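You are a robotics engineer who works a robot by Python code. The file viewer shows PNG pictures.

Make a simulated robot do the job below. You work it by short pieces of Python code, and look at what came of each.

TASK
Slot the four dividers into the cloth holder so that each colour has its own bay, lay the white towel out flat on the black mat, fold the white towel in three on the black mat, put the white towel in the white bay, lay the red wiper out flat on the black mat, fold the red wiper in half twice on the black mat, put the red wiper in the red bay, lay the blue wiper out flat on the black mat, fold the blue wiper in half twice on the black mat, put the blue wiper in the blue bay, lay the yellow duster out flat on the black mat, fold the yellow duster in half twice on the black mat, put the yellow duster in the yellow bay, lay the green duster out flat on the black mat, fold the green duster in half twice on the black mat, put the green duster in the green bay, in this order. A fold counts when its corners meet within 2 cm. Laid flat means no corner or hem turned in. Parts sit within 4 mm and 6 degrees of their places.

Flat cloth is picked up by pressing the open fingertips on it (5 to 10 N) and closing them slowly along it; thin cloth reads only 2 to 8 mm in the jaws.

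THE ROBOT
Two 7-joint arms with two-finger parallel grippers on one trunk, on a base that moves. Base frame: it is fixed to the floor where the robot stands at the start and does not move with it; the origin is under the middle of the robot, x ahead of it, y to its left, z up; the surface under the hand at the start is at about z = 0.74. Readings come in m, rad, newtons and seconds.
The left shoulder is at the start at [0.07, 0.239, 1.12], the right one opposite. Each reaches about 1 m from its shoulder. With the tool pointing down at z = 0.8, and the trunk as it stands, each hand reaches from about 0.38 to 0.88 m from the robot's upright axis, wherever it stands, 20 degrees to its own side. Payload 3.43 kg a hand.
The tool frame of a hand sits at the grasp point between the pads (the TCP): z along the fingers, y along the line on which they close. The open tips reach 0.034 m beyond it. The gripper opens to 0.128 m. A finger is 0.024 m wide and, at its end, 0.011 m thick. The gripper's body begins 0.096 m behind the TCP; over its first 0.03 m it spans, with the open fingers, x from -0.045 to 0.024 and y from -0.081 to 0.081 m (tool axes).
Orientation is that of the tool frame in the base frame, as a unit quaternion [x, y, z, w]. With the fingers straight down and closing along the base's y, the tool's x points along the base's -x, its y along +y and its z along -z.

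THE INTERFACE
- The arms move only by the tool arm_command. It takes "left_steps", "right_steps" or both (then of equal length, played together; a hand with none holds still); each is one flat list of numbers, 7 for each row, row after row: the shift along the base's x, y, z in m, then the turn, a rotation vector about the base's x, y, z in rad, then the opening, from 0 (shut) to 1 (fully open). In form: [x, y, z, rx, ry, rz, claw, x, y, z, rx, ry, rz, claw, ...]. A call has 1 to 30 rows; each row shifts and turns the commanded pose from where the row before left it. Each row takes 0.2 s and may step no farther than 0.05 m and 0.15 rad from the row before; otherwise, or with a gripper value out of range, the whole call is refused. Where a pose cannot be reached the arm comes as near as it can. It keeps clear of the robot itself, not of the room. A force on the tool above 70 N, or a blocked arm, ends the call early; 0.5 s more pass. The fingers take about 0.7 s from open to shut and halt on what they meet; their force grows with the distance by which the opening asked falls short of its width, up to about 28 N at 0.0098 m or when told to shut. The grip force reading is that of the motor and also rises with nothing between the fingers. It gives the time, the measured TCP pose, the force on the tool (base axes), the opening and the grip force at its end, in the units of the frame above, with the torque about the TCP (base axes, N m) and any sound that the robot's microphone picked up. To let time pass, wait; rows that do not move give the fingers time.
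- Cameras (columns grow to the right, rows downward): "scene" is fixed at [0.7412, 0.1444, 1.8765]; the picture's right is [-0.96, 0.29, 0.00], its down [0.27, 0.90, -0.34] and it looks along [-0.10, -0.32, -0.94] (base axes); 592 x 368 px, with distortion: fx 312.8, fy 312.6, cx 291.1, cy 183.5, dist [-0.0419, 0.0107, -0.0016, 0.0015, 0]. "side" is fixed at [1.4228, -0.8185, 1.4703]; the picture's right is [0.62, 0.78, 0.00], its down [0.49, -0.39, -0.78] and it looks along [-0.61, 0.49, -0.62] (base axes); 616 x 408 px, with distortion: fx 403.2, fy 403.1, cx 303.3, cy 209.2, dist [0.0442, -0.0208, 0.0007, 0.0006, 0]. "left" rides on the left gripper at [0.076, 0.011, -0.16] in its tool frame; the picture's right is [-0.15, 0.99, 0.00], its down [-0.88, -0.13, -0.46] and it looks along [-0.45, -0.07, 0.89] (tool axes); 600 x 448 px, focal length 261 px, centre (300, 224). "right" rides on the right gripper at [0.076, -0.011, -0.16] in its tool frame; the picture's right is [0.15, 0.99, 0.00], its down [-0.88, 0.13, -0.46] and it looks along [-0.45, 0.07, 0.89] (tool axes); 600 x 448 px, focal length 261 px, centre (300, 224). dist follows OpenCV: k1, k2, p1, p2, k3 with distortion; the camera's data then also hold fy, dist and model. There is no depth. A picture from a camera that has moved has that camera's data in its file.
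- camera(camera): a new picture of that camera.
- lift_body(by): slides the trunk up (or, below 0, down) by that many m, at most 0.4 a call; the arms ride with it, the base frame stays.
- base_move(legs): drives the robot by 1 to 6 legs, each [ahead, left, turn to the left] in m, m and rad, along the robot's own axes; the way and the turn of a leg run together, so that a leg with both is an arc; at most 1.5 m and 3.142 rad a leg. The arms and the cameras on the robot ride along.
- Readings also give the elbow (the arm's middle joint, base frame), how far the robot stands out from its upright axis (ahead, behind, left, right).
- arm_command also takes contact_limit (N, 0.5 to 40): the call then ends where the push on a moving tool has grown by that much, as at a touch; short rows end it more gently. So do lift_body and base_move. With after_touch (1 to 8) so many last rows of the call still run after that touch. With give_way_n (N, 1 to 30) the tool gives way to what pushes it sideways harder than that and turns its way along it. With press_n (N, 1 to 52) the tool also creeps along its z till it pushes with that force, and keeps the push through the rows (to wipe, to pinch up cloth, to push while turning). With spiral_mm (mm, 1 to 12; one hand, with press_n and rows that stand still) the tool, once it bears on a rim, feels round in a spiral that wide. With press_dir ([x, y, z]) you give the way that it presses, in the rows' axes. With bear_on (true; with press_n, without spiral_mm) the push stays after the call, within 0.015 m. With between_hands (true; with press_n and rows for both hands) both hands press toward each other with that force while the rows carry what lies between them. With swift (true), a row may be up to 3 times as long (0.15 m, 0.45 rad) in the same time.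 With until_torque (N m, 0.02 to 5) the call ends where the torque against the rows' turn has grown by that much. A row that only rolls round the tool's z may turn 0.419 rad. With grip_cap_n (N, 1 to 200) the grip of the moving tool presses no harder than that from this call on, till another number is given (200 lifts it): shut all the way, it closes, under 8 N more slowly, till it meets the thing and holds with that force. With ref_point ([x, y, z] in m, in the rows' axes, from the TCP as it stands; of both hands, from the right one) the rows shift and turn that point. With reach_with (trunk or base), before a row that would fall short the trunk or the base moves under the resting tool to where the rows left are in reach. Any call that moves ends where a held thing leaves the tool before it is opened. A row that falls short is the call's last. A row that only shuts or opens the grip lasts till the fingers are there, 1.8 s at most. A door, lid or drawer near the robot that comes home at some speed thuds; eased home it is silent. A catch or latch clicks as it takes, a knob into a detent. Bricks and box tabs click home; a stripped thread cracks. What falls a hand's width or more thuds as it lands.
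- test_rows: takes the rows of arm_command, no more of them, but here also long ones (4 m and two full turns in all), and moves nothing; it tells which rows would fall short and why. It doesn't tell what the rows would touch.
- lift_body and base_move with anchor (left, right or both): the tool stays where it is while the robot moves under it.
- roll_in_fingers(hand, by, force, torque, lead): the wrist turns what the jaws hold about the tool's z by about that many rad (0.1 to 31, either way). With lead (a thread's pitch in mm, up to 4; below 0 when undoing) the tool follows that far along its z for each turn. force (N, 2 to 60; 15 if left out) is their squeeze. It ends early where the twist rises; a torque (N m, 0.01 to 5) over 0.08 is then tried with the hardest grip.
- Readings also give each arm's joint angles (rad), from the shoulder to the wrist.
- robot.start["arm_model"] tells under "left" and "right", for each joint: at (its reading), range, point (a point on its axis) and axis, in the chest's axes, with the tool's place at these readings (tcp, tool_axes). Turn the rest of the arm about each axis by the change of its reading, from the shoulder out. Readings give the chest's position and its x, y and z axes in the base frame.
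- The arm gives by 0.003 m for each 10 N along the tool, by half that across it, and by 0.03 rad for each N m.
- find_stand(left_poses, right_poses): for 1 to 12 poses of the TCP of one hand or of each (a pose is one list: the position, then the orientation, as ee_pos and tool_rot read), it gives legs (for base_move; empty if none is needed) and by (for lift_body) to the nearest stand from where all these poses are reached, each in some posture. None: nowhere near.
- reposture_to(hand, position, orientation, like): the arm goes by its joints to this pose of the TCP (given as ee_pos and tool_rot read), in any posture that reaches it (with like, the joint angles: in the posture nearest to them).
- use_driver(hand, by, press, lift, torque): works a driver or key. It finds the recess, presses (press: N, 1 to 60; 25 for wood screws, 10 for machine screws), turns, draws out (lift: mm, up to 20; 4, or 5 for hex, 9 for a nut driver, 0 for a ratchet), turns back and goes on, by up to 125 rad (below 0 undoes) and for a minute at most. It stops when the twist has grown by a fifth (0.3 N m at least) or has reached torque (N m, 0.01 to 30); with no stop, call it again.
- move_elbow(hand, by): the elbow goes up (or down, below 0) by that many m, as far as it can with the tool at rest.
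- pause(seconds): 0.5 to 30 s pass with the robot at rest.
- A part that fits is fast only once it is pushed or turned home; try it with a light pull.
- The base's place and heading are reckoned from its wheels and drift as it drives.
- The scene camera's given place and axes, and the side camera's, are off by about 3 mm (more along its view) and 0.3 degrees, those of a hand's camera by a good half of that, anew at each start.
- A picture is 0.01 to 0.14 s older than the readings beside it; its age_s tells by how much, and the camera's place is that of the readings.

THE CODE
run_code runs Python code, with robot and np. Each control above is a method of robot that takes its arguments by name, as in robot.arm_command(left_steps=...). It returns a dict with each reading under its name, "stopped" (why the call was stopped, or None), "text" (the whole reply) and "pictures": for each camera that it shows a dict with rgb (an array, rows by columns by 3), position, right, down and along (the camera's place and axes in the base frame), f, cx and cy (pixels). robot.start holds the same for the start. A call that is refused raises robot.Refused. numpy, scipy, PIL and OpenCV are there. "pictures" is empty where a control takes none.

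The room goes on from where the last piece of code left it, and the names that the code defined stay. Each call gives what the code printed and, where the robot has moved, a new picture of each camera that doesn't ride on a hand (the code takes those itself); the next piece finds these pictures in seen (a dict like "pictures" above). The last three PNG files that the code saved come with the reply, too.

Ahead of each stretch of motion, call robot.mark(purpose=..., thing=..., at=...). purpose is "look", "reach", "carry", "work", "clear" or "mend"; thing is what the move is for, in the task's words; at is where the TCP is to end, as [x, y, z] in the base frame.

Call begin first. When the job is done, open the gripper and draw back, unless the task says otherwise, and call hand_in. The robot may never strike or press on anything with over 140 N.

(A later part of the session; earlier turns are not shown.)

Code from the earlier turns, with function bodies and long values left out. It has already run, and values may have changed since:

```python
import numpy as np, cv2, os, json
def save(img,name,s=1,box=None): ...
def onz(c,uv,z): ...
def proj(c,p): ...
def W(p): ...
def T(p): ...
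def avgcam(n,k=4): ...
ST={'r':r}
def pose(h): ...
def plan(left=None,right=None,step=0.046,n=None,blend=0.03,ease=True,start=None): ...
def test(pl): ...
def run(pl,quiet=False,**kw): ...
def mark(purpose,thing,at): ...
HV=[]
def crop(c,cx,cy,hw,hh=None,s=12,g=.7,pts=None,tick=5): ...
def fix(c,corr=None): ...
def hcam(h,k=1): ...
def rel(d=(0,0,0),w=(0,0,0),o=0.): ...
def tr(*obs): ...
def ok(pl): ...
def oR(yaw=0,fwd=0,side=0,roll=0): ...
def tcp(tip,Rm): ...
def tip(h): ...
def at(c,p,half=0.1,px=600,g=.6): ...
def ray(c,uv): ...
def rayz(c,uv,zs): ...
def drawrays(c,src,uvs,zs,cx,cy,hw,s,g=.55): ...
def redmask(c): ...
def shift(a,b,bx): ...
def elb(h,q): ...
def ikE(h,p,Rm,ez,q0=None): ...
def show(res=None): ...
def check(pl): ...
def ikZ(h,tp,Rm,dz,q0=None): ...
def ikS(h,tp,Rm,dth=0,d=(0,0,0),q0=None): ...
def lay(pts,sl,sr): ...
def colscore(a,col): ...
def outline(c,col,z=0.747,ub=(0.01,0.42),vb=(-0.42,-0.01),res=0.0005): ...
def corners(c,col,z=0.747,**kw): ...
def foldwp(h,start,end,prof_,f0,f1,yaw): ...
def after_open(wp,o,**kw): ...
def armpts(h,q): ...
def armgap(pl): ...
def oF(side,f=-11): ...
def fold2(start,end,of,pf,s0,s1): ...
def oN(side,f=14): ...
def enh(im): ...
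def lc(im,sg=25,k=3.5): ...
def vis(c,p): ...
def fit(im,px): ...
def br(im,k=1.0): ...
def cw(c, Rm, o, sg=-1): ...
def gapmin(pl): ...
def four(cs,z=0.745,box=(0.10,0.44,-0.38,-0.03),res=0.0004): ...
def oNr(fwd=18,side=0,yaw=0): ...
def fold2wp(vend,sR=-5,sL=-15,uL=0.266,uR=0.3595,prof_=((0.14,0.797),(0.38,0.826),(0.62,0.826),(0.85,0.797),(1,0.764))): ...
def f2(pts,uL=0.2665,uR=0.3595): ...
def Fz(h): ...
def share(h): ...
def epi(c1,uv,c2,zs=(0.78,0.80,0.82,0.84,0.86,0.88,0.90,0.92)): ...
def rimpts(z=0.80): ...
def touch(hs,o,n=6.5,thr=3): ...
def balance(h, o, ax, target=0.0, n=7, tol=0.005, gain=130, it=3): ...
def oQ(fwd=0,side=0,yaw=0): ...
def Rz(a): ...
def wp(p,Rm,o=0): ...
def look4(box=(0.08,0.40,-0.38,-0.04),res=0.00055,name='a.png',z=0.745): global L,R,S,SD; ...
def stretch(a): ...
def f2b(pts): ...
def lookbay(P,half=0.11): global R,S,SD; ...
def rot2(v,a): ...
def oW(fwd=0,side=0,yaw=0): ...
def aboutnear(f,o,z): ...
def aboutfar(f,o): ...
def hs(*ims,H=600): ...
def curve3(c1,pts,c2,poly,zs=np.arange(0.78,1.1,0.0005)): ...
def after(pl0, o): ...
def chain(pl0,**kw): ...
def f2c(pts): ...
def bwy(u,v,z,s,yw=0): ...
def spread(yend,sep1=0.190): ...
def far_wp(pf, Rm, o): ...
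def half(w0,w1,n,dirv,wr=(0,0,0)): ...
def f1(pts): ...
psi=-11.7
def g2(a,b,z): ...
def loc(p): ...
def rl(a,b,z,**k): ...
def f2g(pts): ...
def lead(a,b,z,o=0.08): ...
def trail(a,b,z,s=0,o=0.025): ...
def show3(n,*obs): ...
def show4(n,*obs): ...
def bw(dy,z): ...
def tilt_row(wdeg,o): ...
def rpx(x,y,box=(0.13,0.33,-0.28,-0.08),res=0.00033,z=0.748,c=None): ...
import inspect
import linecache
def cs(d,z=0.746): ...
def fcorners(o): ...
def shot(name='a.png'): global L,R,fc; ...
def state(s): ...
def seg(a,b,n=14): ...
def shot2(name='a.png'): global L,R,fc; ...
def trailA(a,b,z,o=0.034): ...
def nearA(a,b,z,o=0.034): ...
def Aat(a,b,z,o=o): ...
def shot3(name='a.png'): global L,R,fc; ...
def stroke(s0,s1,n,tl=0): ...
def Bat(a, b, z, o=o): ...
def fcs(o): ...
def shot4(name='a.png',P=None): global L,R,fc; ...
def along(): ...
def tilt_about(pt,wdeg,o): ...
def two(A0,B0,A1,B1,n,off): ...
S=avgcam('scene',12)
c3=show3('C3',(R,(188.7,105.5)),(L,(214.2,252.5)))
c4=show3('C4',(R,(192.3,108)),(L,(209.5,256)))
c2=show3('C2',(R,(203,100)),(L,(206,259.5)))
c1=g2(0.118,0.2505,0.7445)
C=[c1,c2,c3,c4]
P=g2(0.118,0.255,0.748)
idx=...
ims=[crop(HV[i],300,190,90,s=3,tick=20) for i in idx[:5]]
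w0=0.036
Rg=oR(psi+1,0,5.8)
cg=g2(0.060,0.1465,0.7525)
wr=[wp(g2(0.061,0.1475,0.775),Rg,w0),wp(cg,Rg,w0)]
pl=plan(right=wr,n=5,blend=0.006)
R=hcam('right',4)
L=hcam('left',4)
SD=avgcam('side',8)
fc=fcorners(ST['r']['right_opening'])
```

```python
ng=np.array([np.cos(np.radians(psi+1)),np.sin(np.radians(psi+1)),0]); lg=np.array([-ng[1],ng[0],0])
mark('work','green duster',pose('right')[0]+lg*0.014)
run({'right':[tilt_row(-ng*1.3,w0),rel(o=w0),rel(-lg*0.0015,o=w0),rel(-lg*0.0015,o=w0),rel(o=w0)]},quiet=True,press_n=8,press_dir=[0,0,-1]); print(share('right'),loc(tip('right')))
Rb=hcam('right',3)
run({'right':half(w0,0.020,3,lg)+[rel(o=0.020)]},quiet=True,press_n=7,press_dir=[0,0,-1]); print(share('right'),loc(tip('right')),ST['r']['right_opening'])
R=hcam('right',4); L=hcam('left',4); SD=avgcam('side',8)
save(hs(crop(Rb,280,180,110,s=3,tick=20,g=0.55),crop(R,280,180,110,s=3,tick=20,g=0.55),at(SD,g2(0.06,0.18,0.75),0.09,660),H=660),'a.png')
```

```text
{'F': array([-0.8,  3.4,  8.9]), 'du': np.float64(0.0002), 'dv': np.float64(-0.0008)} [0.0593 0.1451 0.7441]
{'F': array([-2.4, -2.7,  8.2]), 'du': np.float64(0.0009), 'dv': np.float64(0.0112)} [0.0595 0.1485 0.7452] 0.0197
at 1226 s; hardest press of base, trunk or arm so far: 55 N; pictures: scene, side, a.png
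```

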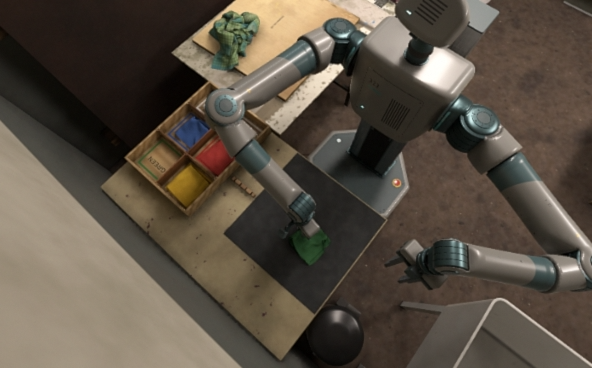

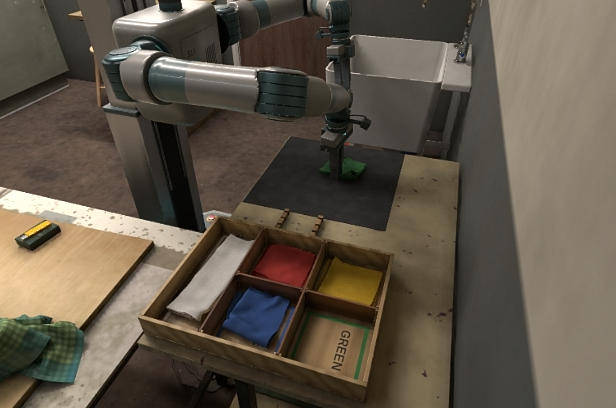

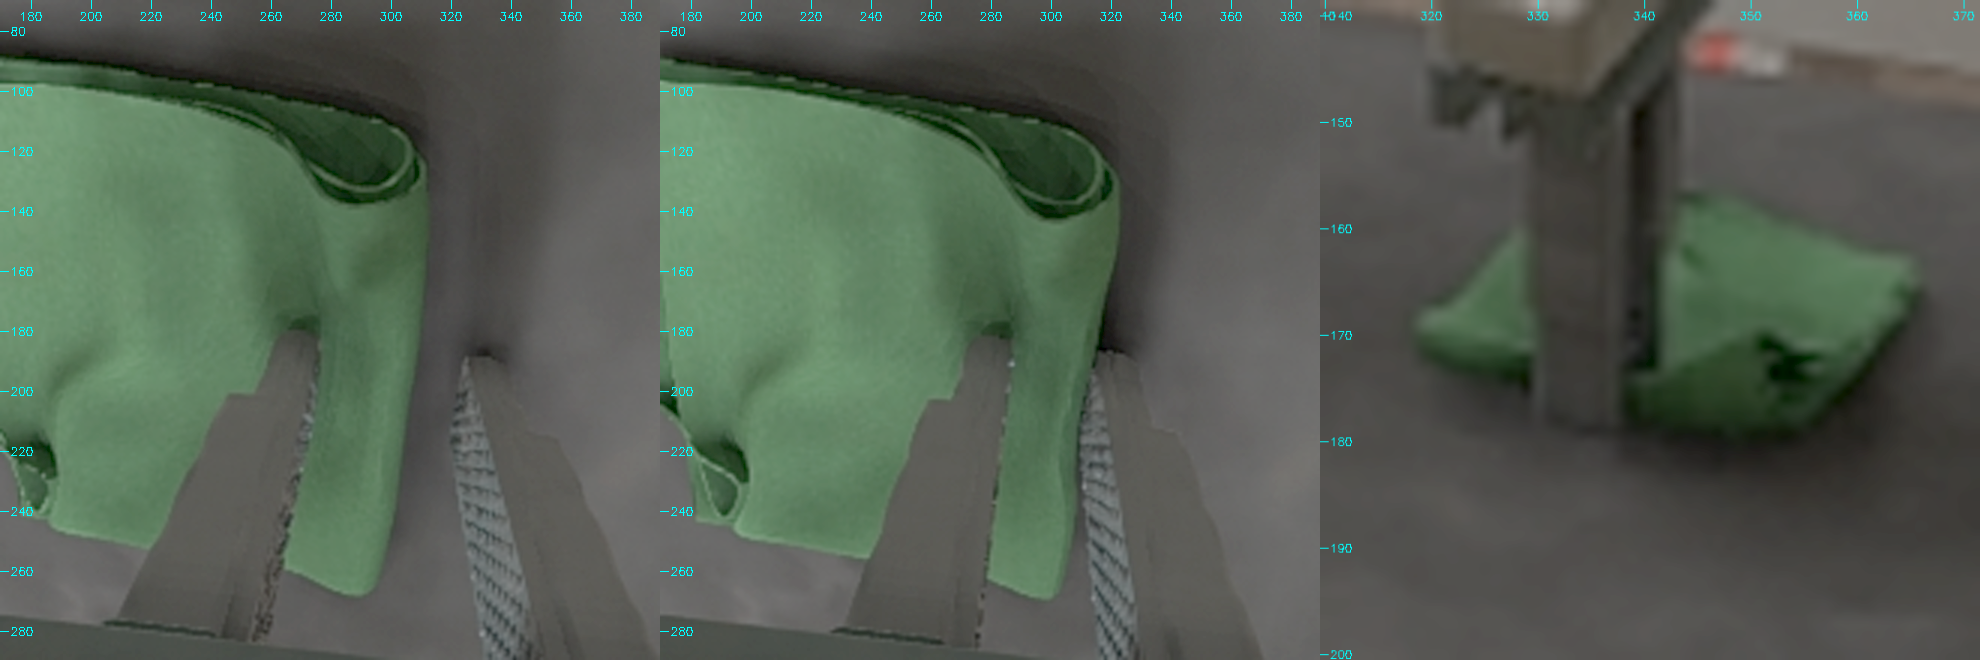

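```python
rows=half(0.020,0.004,3,lg,wr=ng*0.8)+[rel(o=0),rel(o=0)]
run({'right':rows},quiet=True,press_n=7,press_dir=[0,0,-1]); print(share('right'),loc(tip('right')),ST['r']['right_opening'],ST['r']['right_grip_force'] if 'right_grip_force' in ST['r'] else '')
R=hcam('right',4); L=hcam('left',4); SD=avgcam('side',8)
save(hs(crop(R,260,170,130,s=3,tick=20,g=0.55),at(L,g2(0.06,0.2,0.75),0.09,780),at(SD,g2(0.06,0.18,0.75),0.09,660),H=660),'a.png')
```

```text
{'F': array([ 0.1, -5.2,  7.3]), 'du': np.float64(-0.0006), 'dv': np.float64(0.0094)} [0.0603 0.1575 0.7457] 0.0066
at 1232 s; hardest press of base, trunk or arm so far: 55 N; pictures: scene, side, a.png
```

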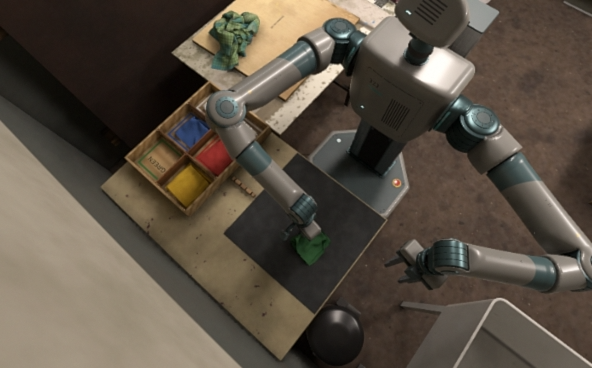

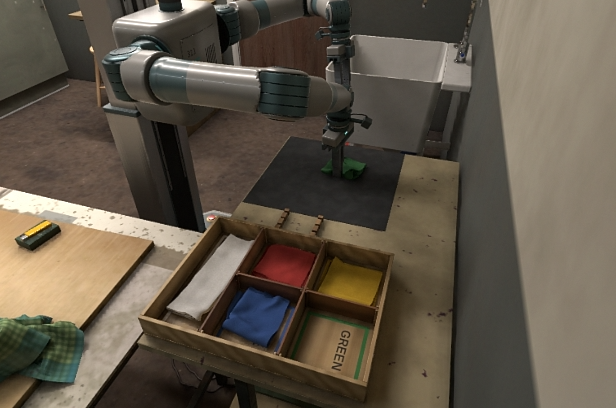

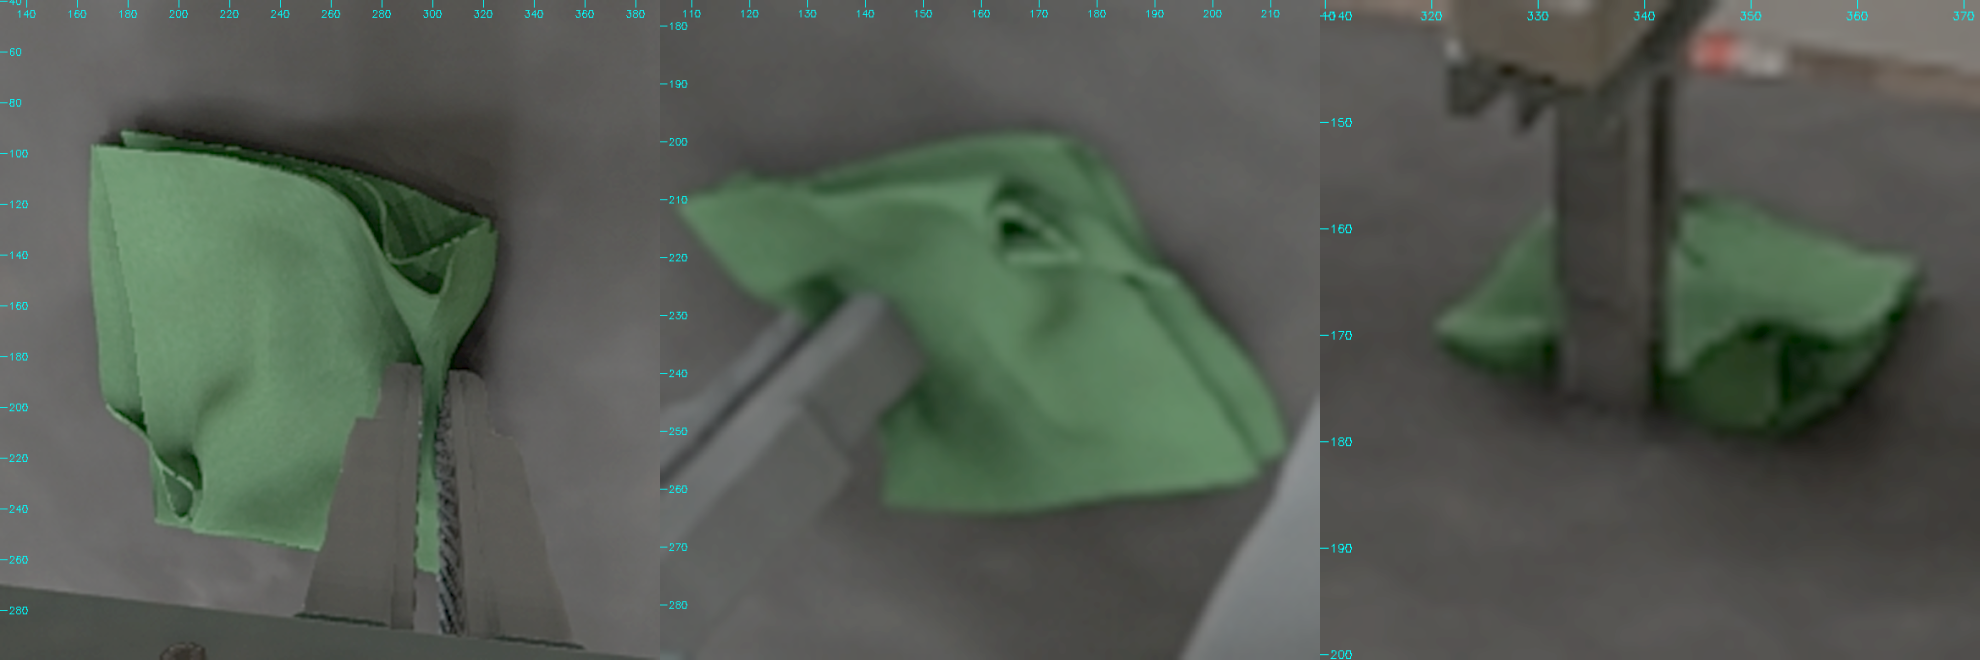

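```python
mark('carry','green duster',pose('right')[0]+[0,0.002,0.024])
run({'right':[rel(-lg*0.001+[0,0,0.002]),rel(-lg*0.001+[0,0,0.003]),rel((0,0,0.004)),rel(lg*0.001+[0,0,0.006]),rel(lg*0.001+[0,0,0.006]),rel(lg*0.001+[0,0,0.004])]},quiet=True)
print(ST['r']['right_opening'],share('right')['F'],tip('right'))
R=hcam('right',4); L=hcam('left',4); SD=avgcam('side',8)
save(hs(crop(R,260,170,130,s=3,tick=20,g=0.55),at(L,g2(0.06,0.2,0.75),0.09,780),at(SD,g2(0.06,0.18,0.75),0.09,660),H=660),'a.png')
```

```text
0.0034 [-0.   1.1 -0.2] [ 0.2315 -0.2005  0.7674]
at 1234 s; hardest press of base, trunk or arm so far: 55 N; pictures: scene, side, a.png
```

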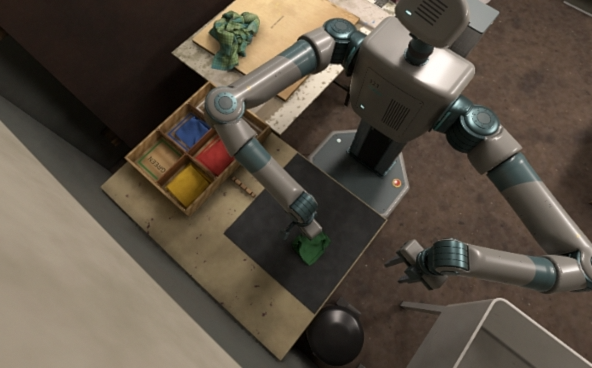

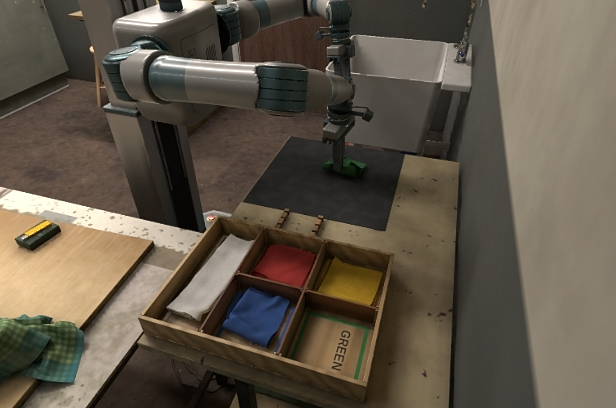

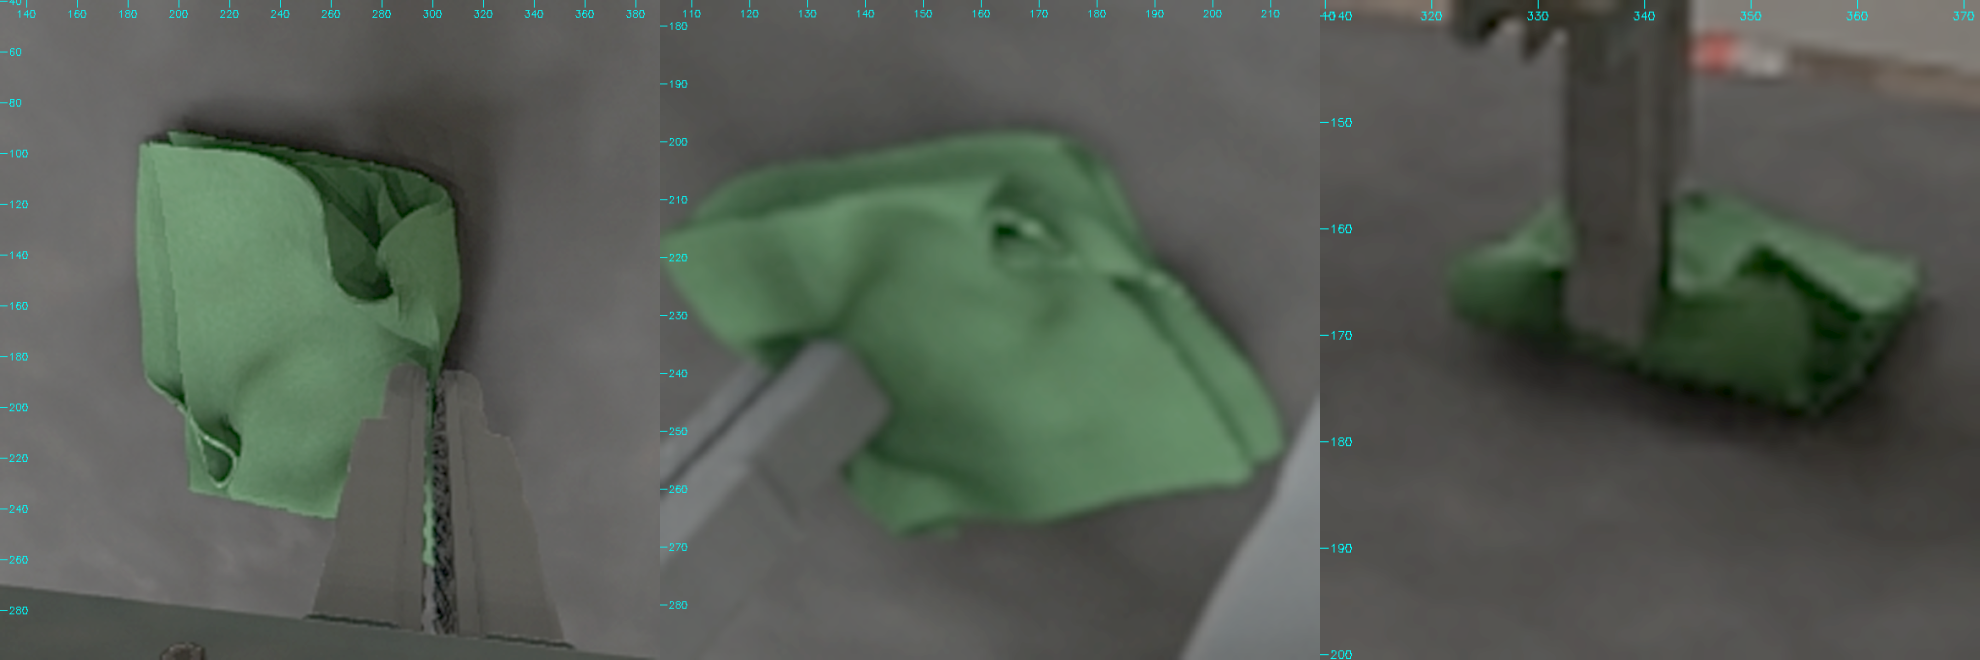

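```python
R=hcam('right',8); SD=avgcam('side',16); S=avgcam('scene',8)
save(hs(stretch(crop(R,275,145,55,s=9,tick=10,g=0.4)),crop(SD,350,168,20,s=24,g=0.35),H=950),'a.png')
save(hs(crop(HV[515],290,145,55,s=9,tick=10,g=0.5),at(S,g2(0.06,0.18,0.75),0.09,900),H=800),'b.png')
```

```text
at 1234 s; hardest press of base, trunk or arm so far: 55 N; pictures: a.png, b.png
```

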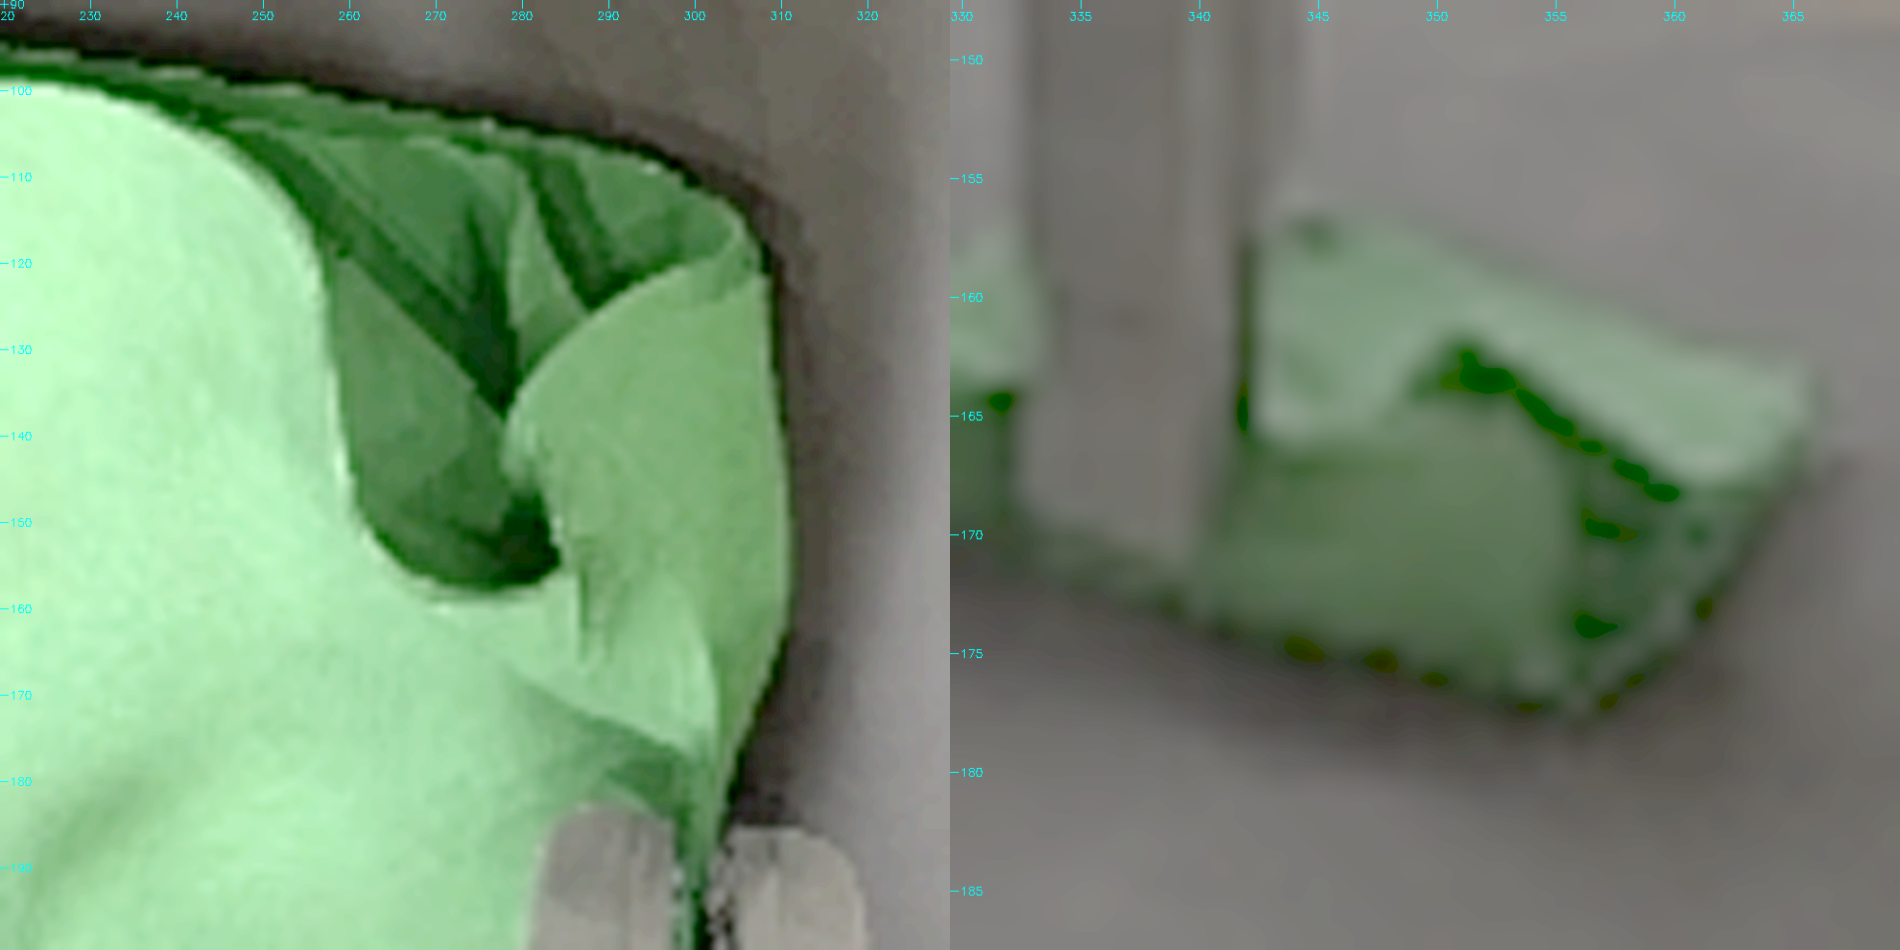

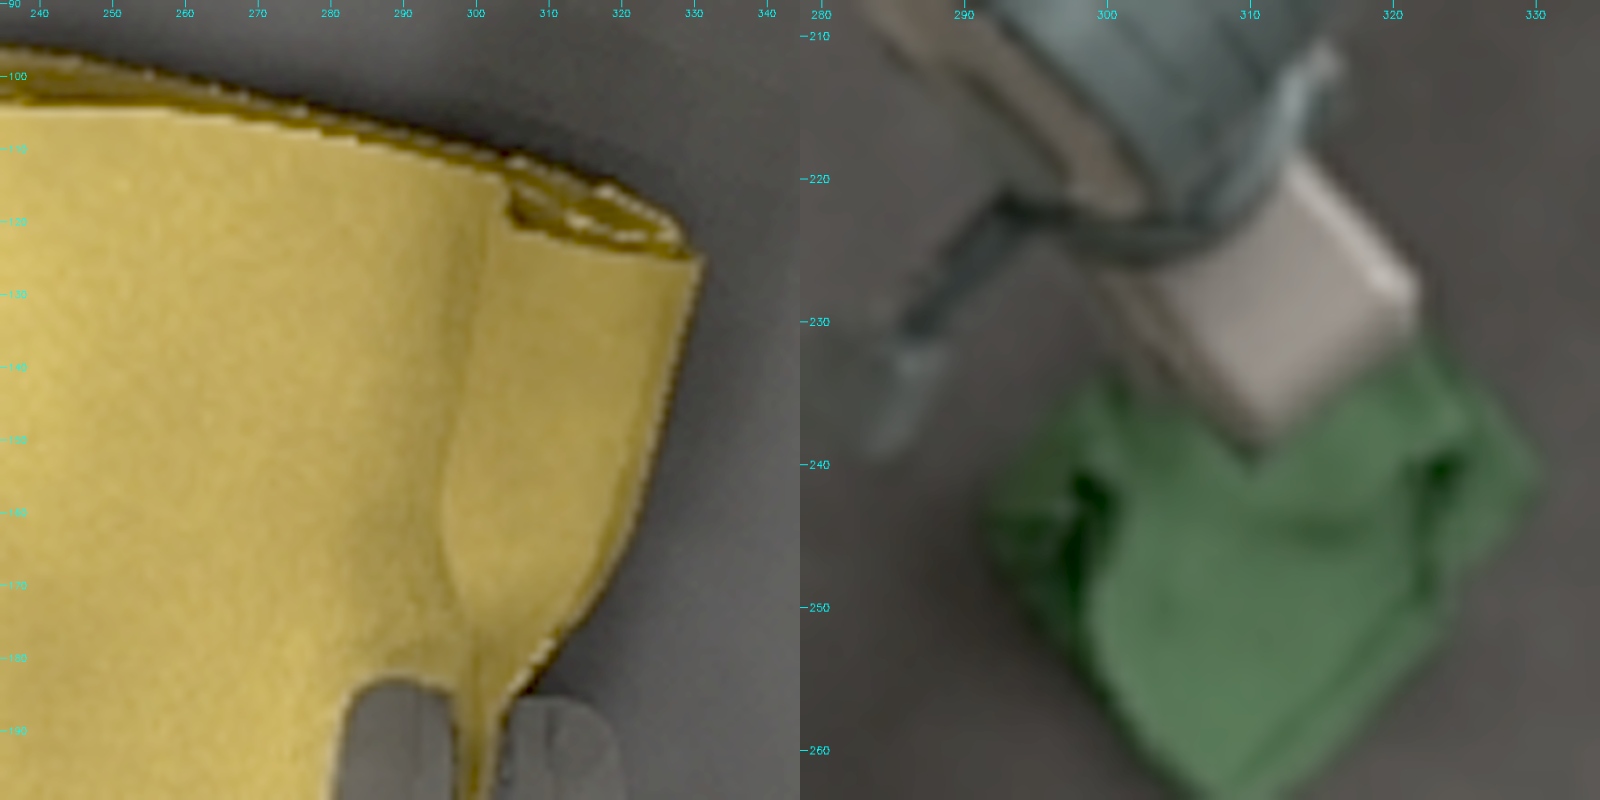

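```python
wr=[wp((0.2335,-0.197,0.792),oR(psi+1,0,4.5)),wp((0.236,-0.192,0.822),oR(psi+2,0,4))]
pl=plan(right=wr,step=0.012,blend=0.02); print(len(pl['right']))
run(pl,quiet=True)
print(ST['r']['right_opening'],share('right')['F'],tip('right'))
R=hcam('right',6); L=hcam('left',4); SD=avgcam('side',12)
save(hs(crop(R,280,170,90,s=5,tick=20,g=0.45),at(L,g2(0.06,0.2,0.78),0.09,780),at(SD,g2(0.06,0.19,0.78),0.09,660,g=0.45),H=660),'a.png')
```

```text
6
0.0033 [-0.1 -0.7  0.5] [ 0.2365 -0.1912  0.8216]
at 1235 s; hardest press of base, trunk or arm so far: 55 N; pictures: scene, side, a.png
```

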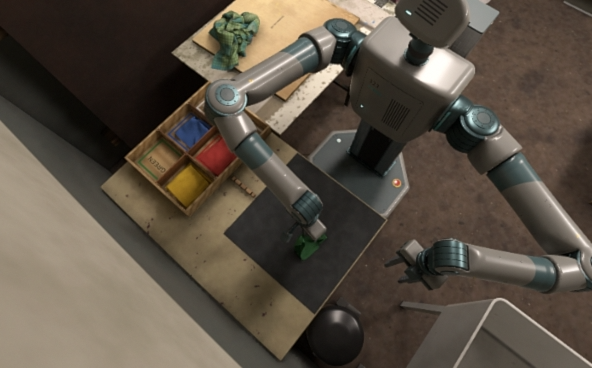

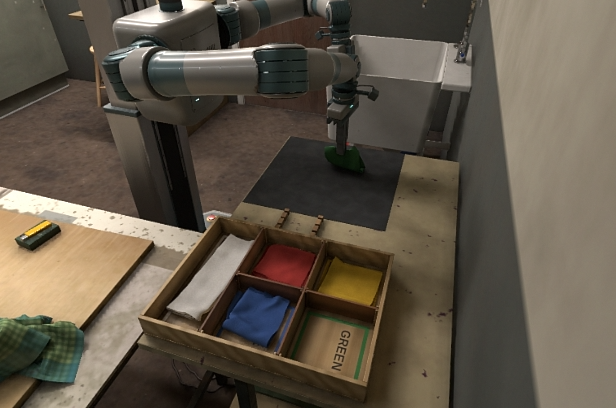

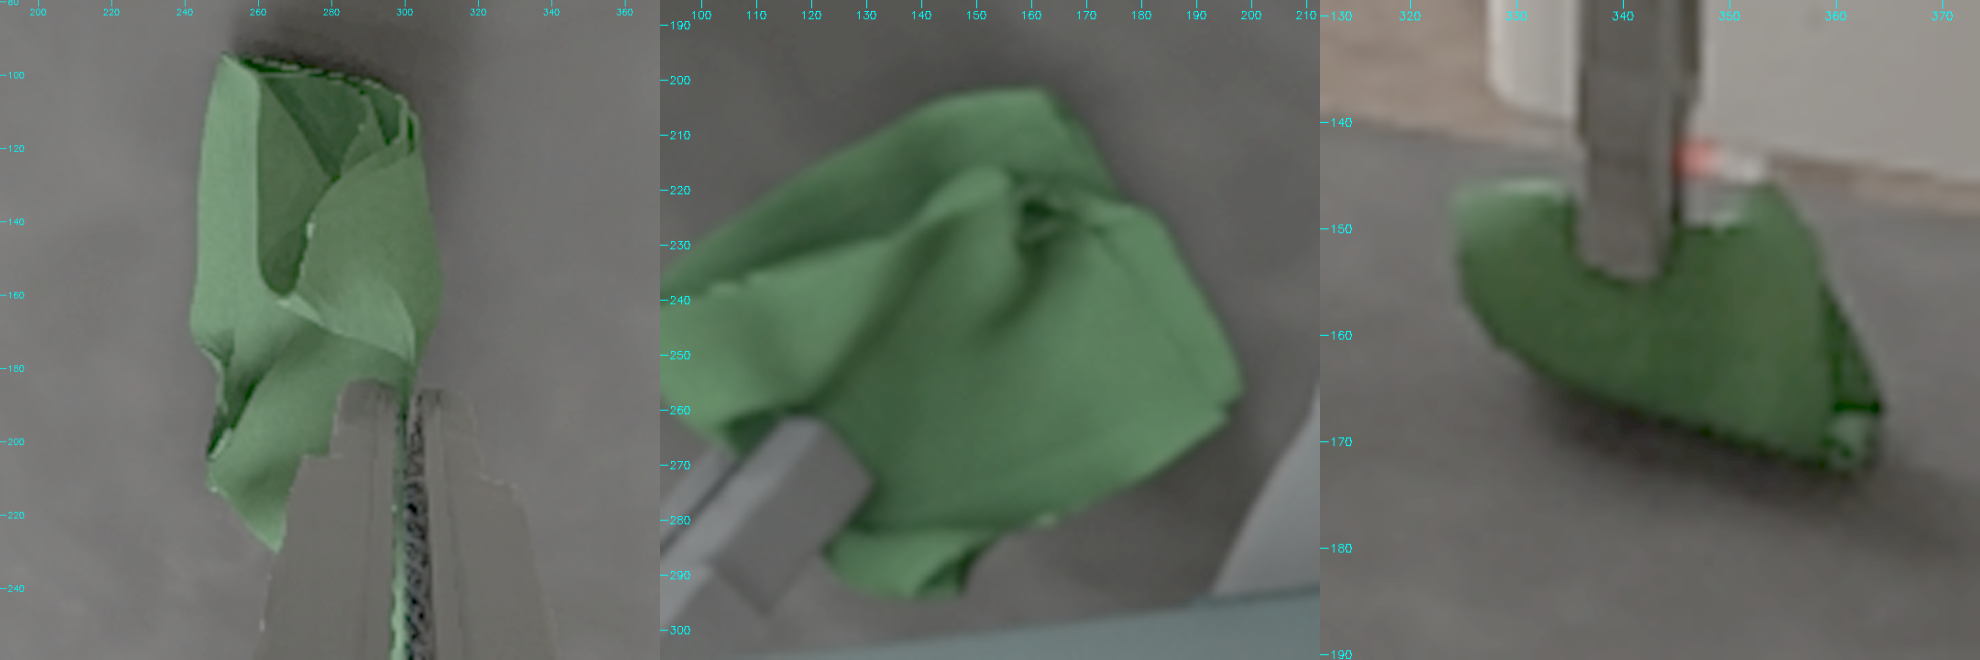

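```python
R=hcam('right',10); SD=avgcam('side',20); S=avgcam('scene',10)
save(hs(stretch(crop(R,277,135,48,s=10,tick=10,g=0.4)),crop(SD,350,160,20,s=24,g=0.33),H=950),'a.png')
save(hs(crop(R,285,112,24,s=20,tick=5,g=0.33),at(S,g2(0.06,0.2,0.77),0.08,900,g=0.45),H=850),'b.png')
print(loc(T(fix(R)['position'])))
```

```text
[0.138  0.1716 1.0159]
at 1235 s; hardest press of base, trunk or arm so far: 55 N; pictures: a.png, b.png
```

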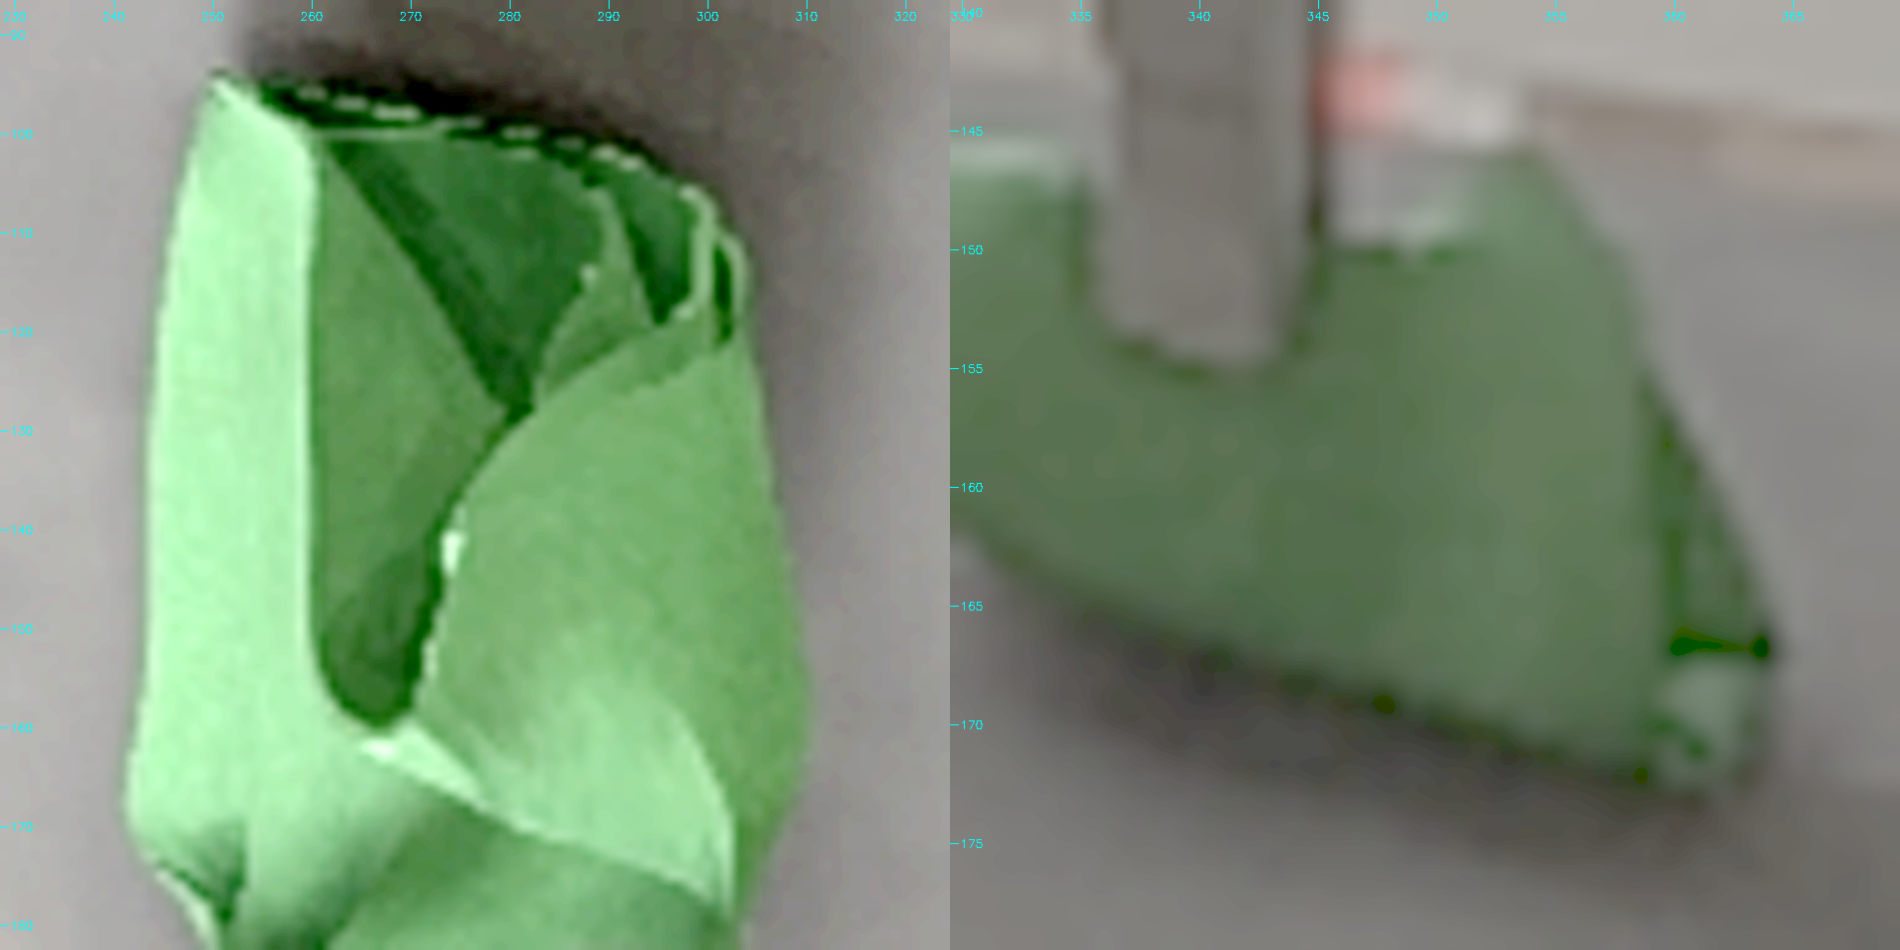

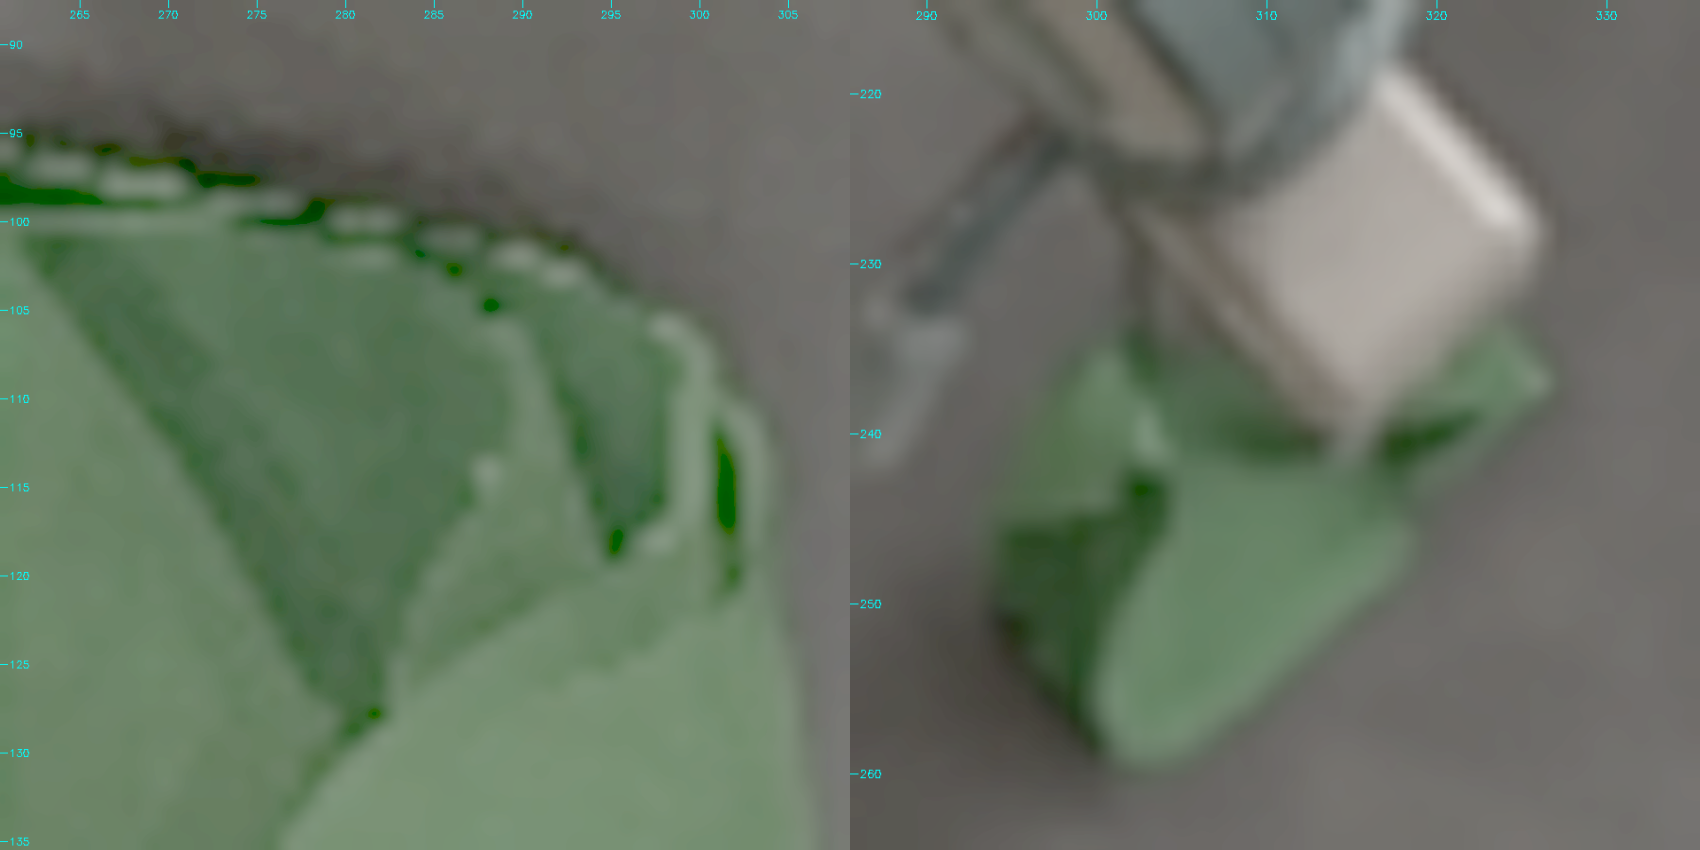

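```python
L=hcam('left',8)
show3('outer apex',(R,(266,161)),(SD,(354,146)))
show3('C3',(R,(250,94.5)),(L,(198.5,257.5)))
for z in (0.76,0.77,0.78,0.79,0.80,0.81):
    p=onz(fix(R),np.array((275.,140.)),z); print(z,loc(T(p)),proj(fix(SD),p).round(1),proj(fix(S),p).round(1))
print(proj(fix(S),W(tr((R,(266,161)),(SD,(354,146)))[0])))
save(hs(crop(L,150,250,60,s=8,g=0.5,tick=10),stretch(crop(S,303,248,14,s=32,g=0.4)),H=900),'a.png')
```

```text
outer apex [ 0.2708 -0.1698  0.8397] [0.0903 0.1966 0.8397] [0.3, 0.06]
C3 [ 0.3105 -0.1403  0.7424] [0.1232 0.2335 0.7424] [0.3, 0.15]
0.76 [0.0901 0.202  0.76  ] [352.6 166.8] [305.5 246.4]
0.77 [0.092  0.2008 0.77  ] [353.3 164.5] [305.  246.1]
0.78 [0.0939 0.1996 0.78  ] [353.9 162.2] [304.5 245.7]
0.79 [0.0957 0.1984 0.79  ] [354.5 159.8] [304.  245.4]
0.8 [0.0976 0.1972 0.8   ] [355.1 157.4] [303.4 245. ]
0.81 [0.0995 0.196  0.81  ] [355.8 155. ] [302.9 244.6]
[305.4676 241.63  ]
at 1235 s; hardest press of base, trunk or arm so far: 55 N; pictures: a.png
```

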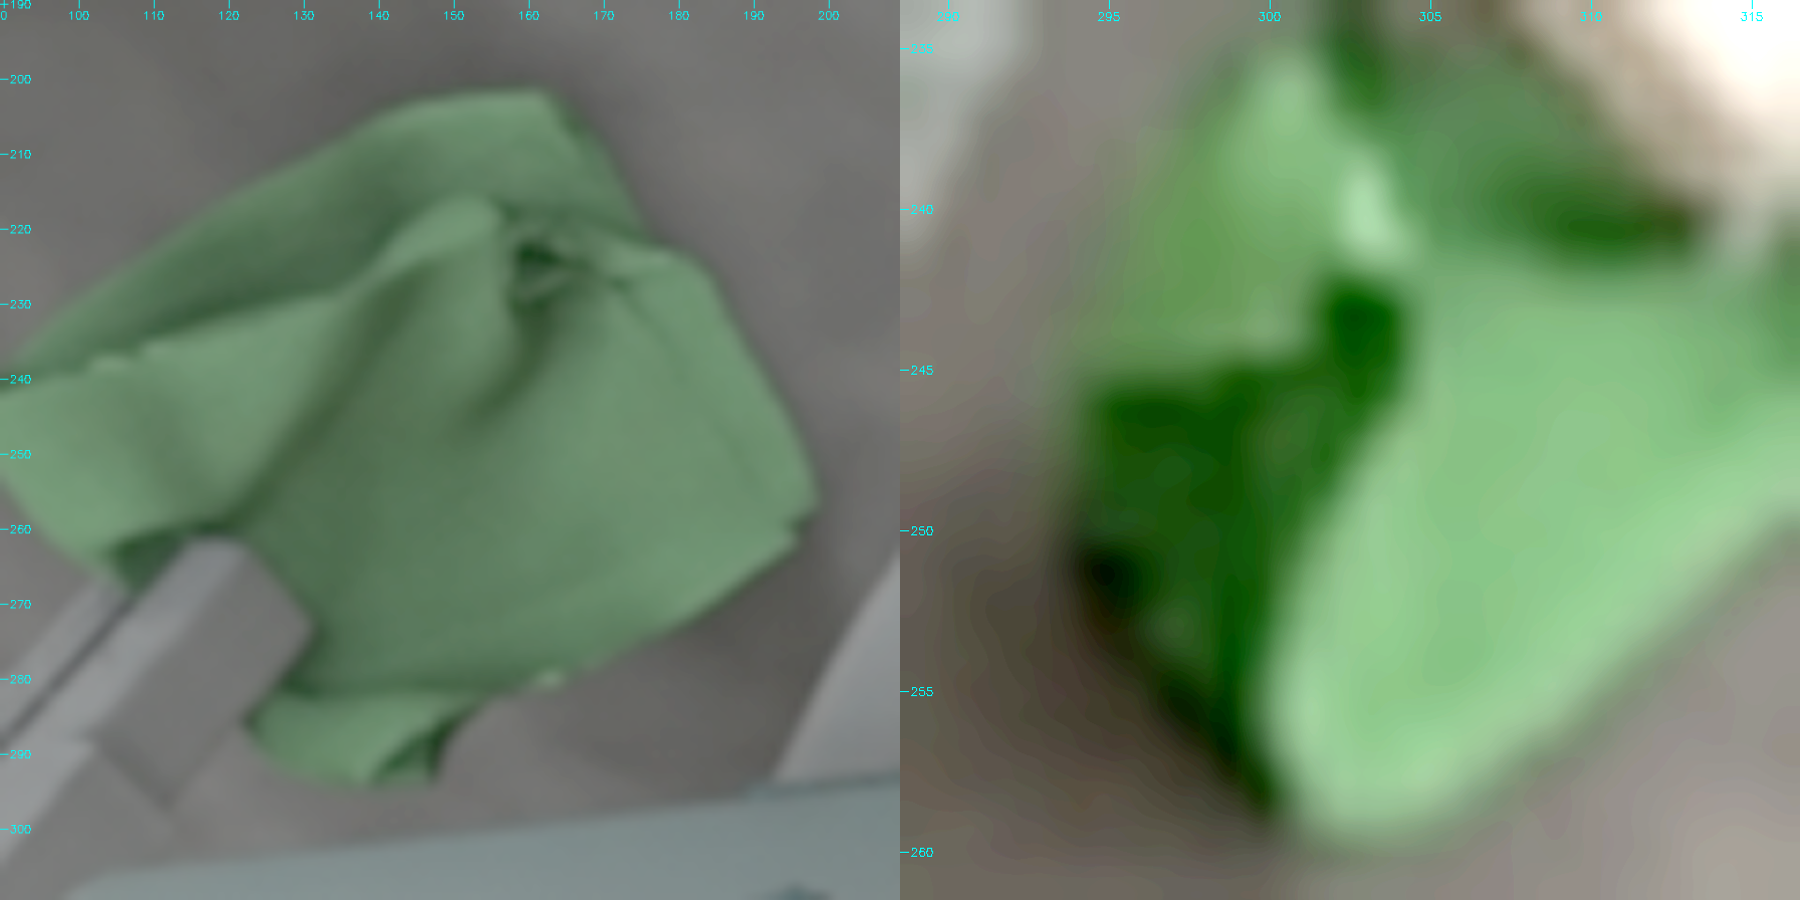

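```python
uY=0.376; vd=-0.731
wr1=[bwy(0.240,-0.205,0.872,3,-8),bwy(0.285,-0.29,0.918,3,-5),bwy(0.35,-0.42,0.932,4,-2),bwy(uY,vd+0.19,0.932,4),bwy(uY,vd+0.10,0.925,5)]
wr2=[bwy(uY,vd+0.045,0.900,7),bwy(uY,vd-0.005,0.862,12),bwy(uY,vd-0.045,0.835,16),bwy(uY,vd-0.067,0.819,17)]
wr3=[bwy(uY,vd-0.089,0.802,18),bwy(uY,vd-0.109,0.783,16),bwy(uY,vd-0.119,0.769,12),bwy(uY,vd-0.123,0.762,8)]
pl=plan(right=wr1+wr2+wr3,step=0.035,blend=0.025); print(len(pl['right']))
check(pl); t=test(pl); print(t['text'][:900])
```

```text
26
hands apart (0.142, 0) max u {'left': 0.209, 'right': 0.476} body z {'left': 0.998, 'right': 0.879} finger z {'left': 0.876, 'right': 0.76}
 | right elbow z>=1.08 margin (0.41, 4) q [ 1.52  0.84 -1.83  0.58 -1.2   1.42 -0.3 ]
rows 26 | every row is in reach
every row is in reach
at 1235 s; hardest press of base, trunk or arm so far: 55 N; pictures: scene, side
```

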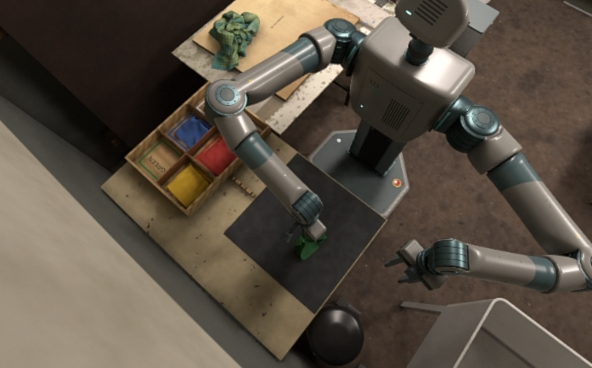

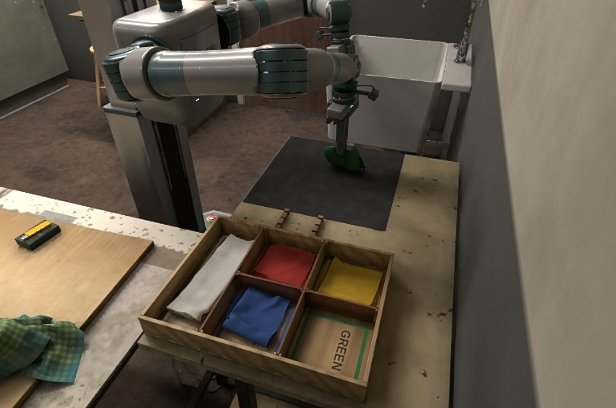

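```python
pl=plan(right=wr1,step=0.025,blend=0.025); print(len(pl['right']))
if ok(pl):
    mark('carry','green duster',wr3[-1][0])
    run(pl,quiet=True)
    lookbay((0.376,-0.66,0.84),0.13)
    save(hs(crop(R,290,170,90,s=5,tick=20,g=0.45),at(S,(0.376,-0.66,0.84),0.13,900),H=800),'b.png')
```

```text
23
hands apart (0.142, 0) max u {'left': 0.209, 'right': 0.476} body z {'left': 0.998, 'right': 0.946} finger z {'left': 0.876, 'right': 0.821}
 | right elbow z>=1.18 margin (0.47, 6) q [ 1.85  0.83 -1.83  1.3  -1.29  1.53  0.44]
rows 23 | every row is in reach
0.0033 [ 0.376  -0.6318  0.926 ] [ 0.3 -0.7 -0.4] None
at 1241 s; hardest press of base, trunk or arm so far: 55 N; pictures: scene, side, a.png, b.png
```

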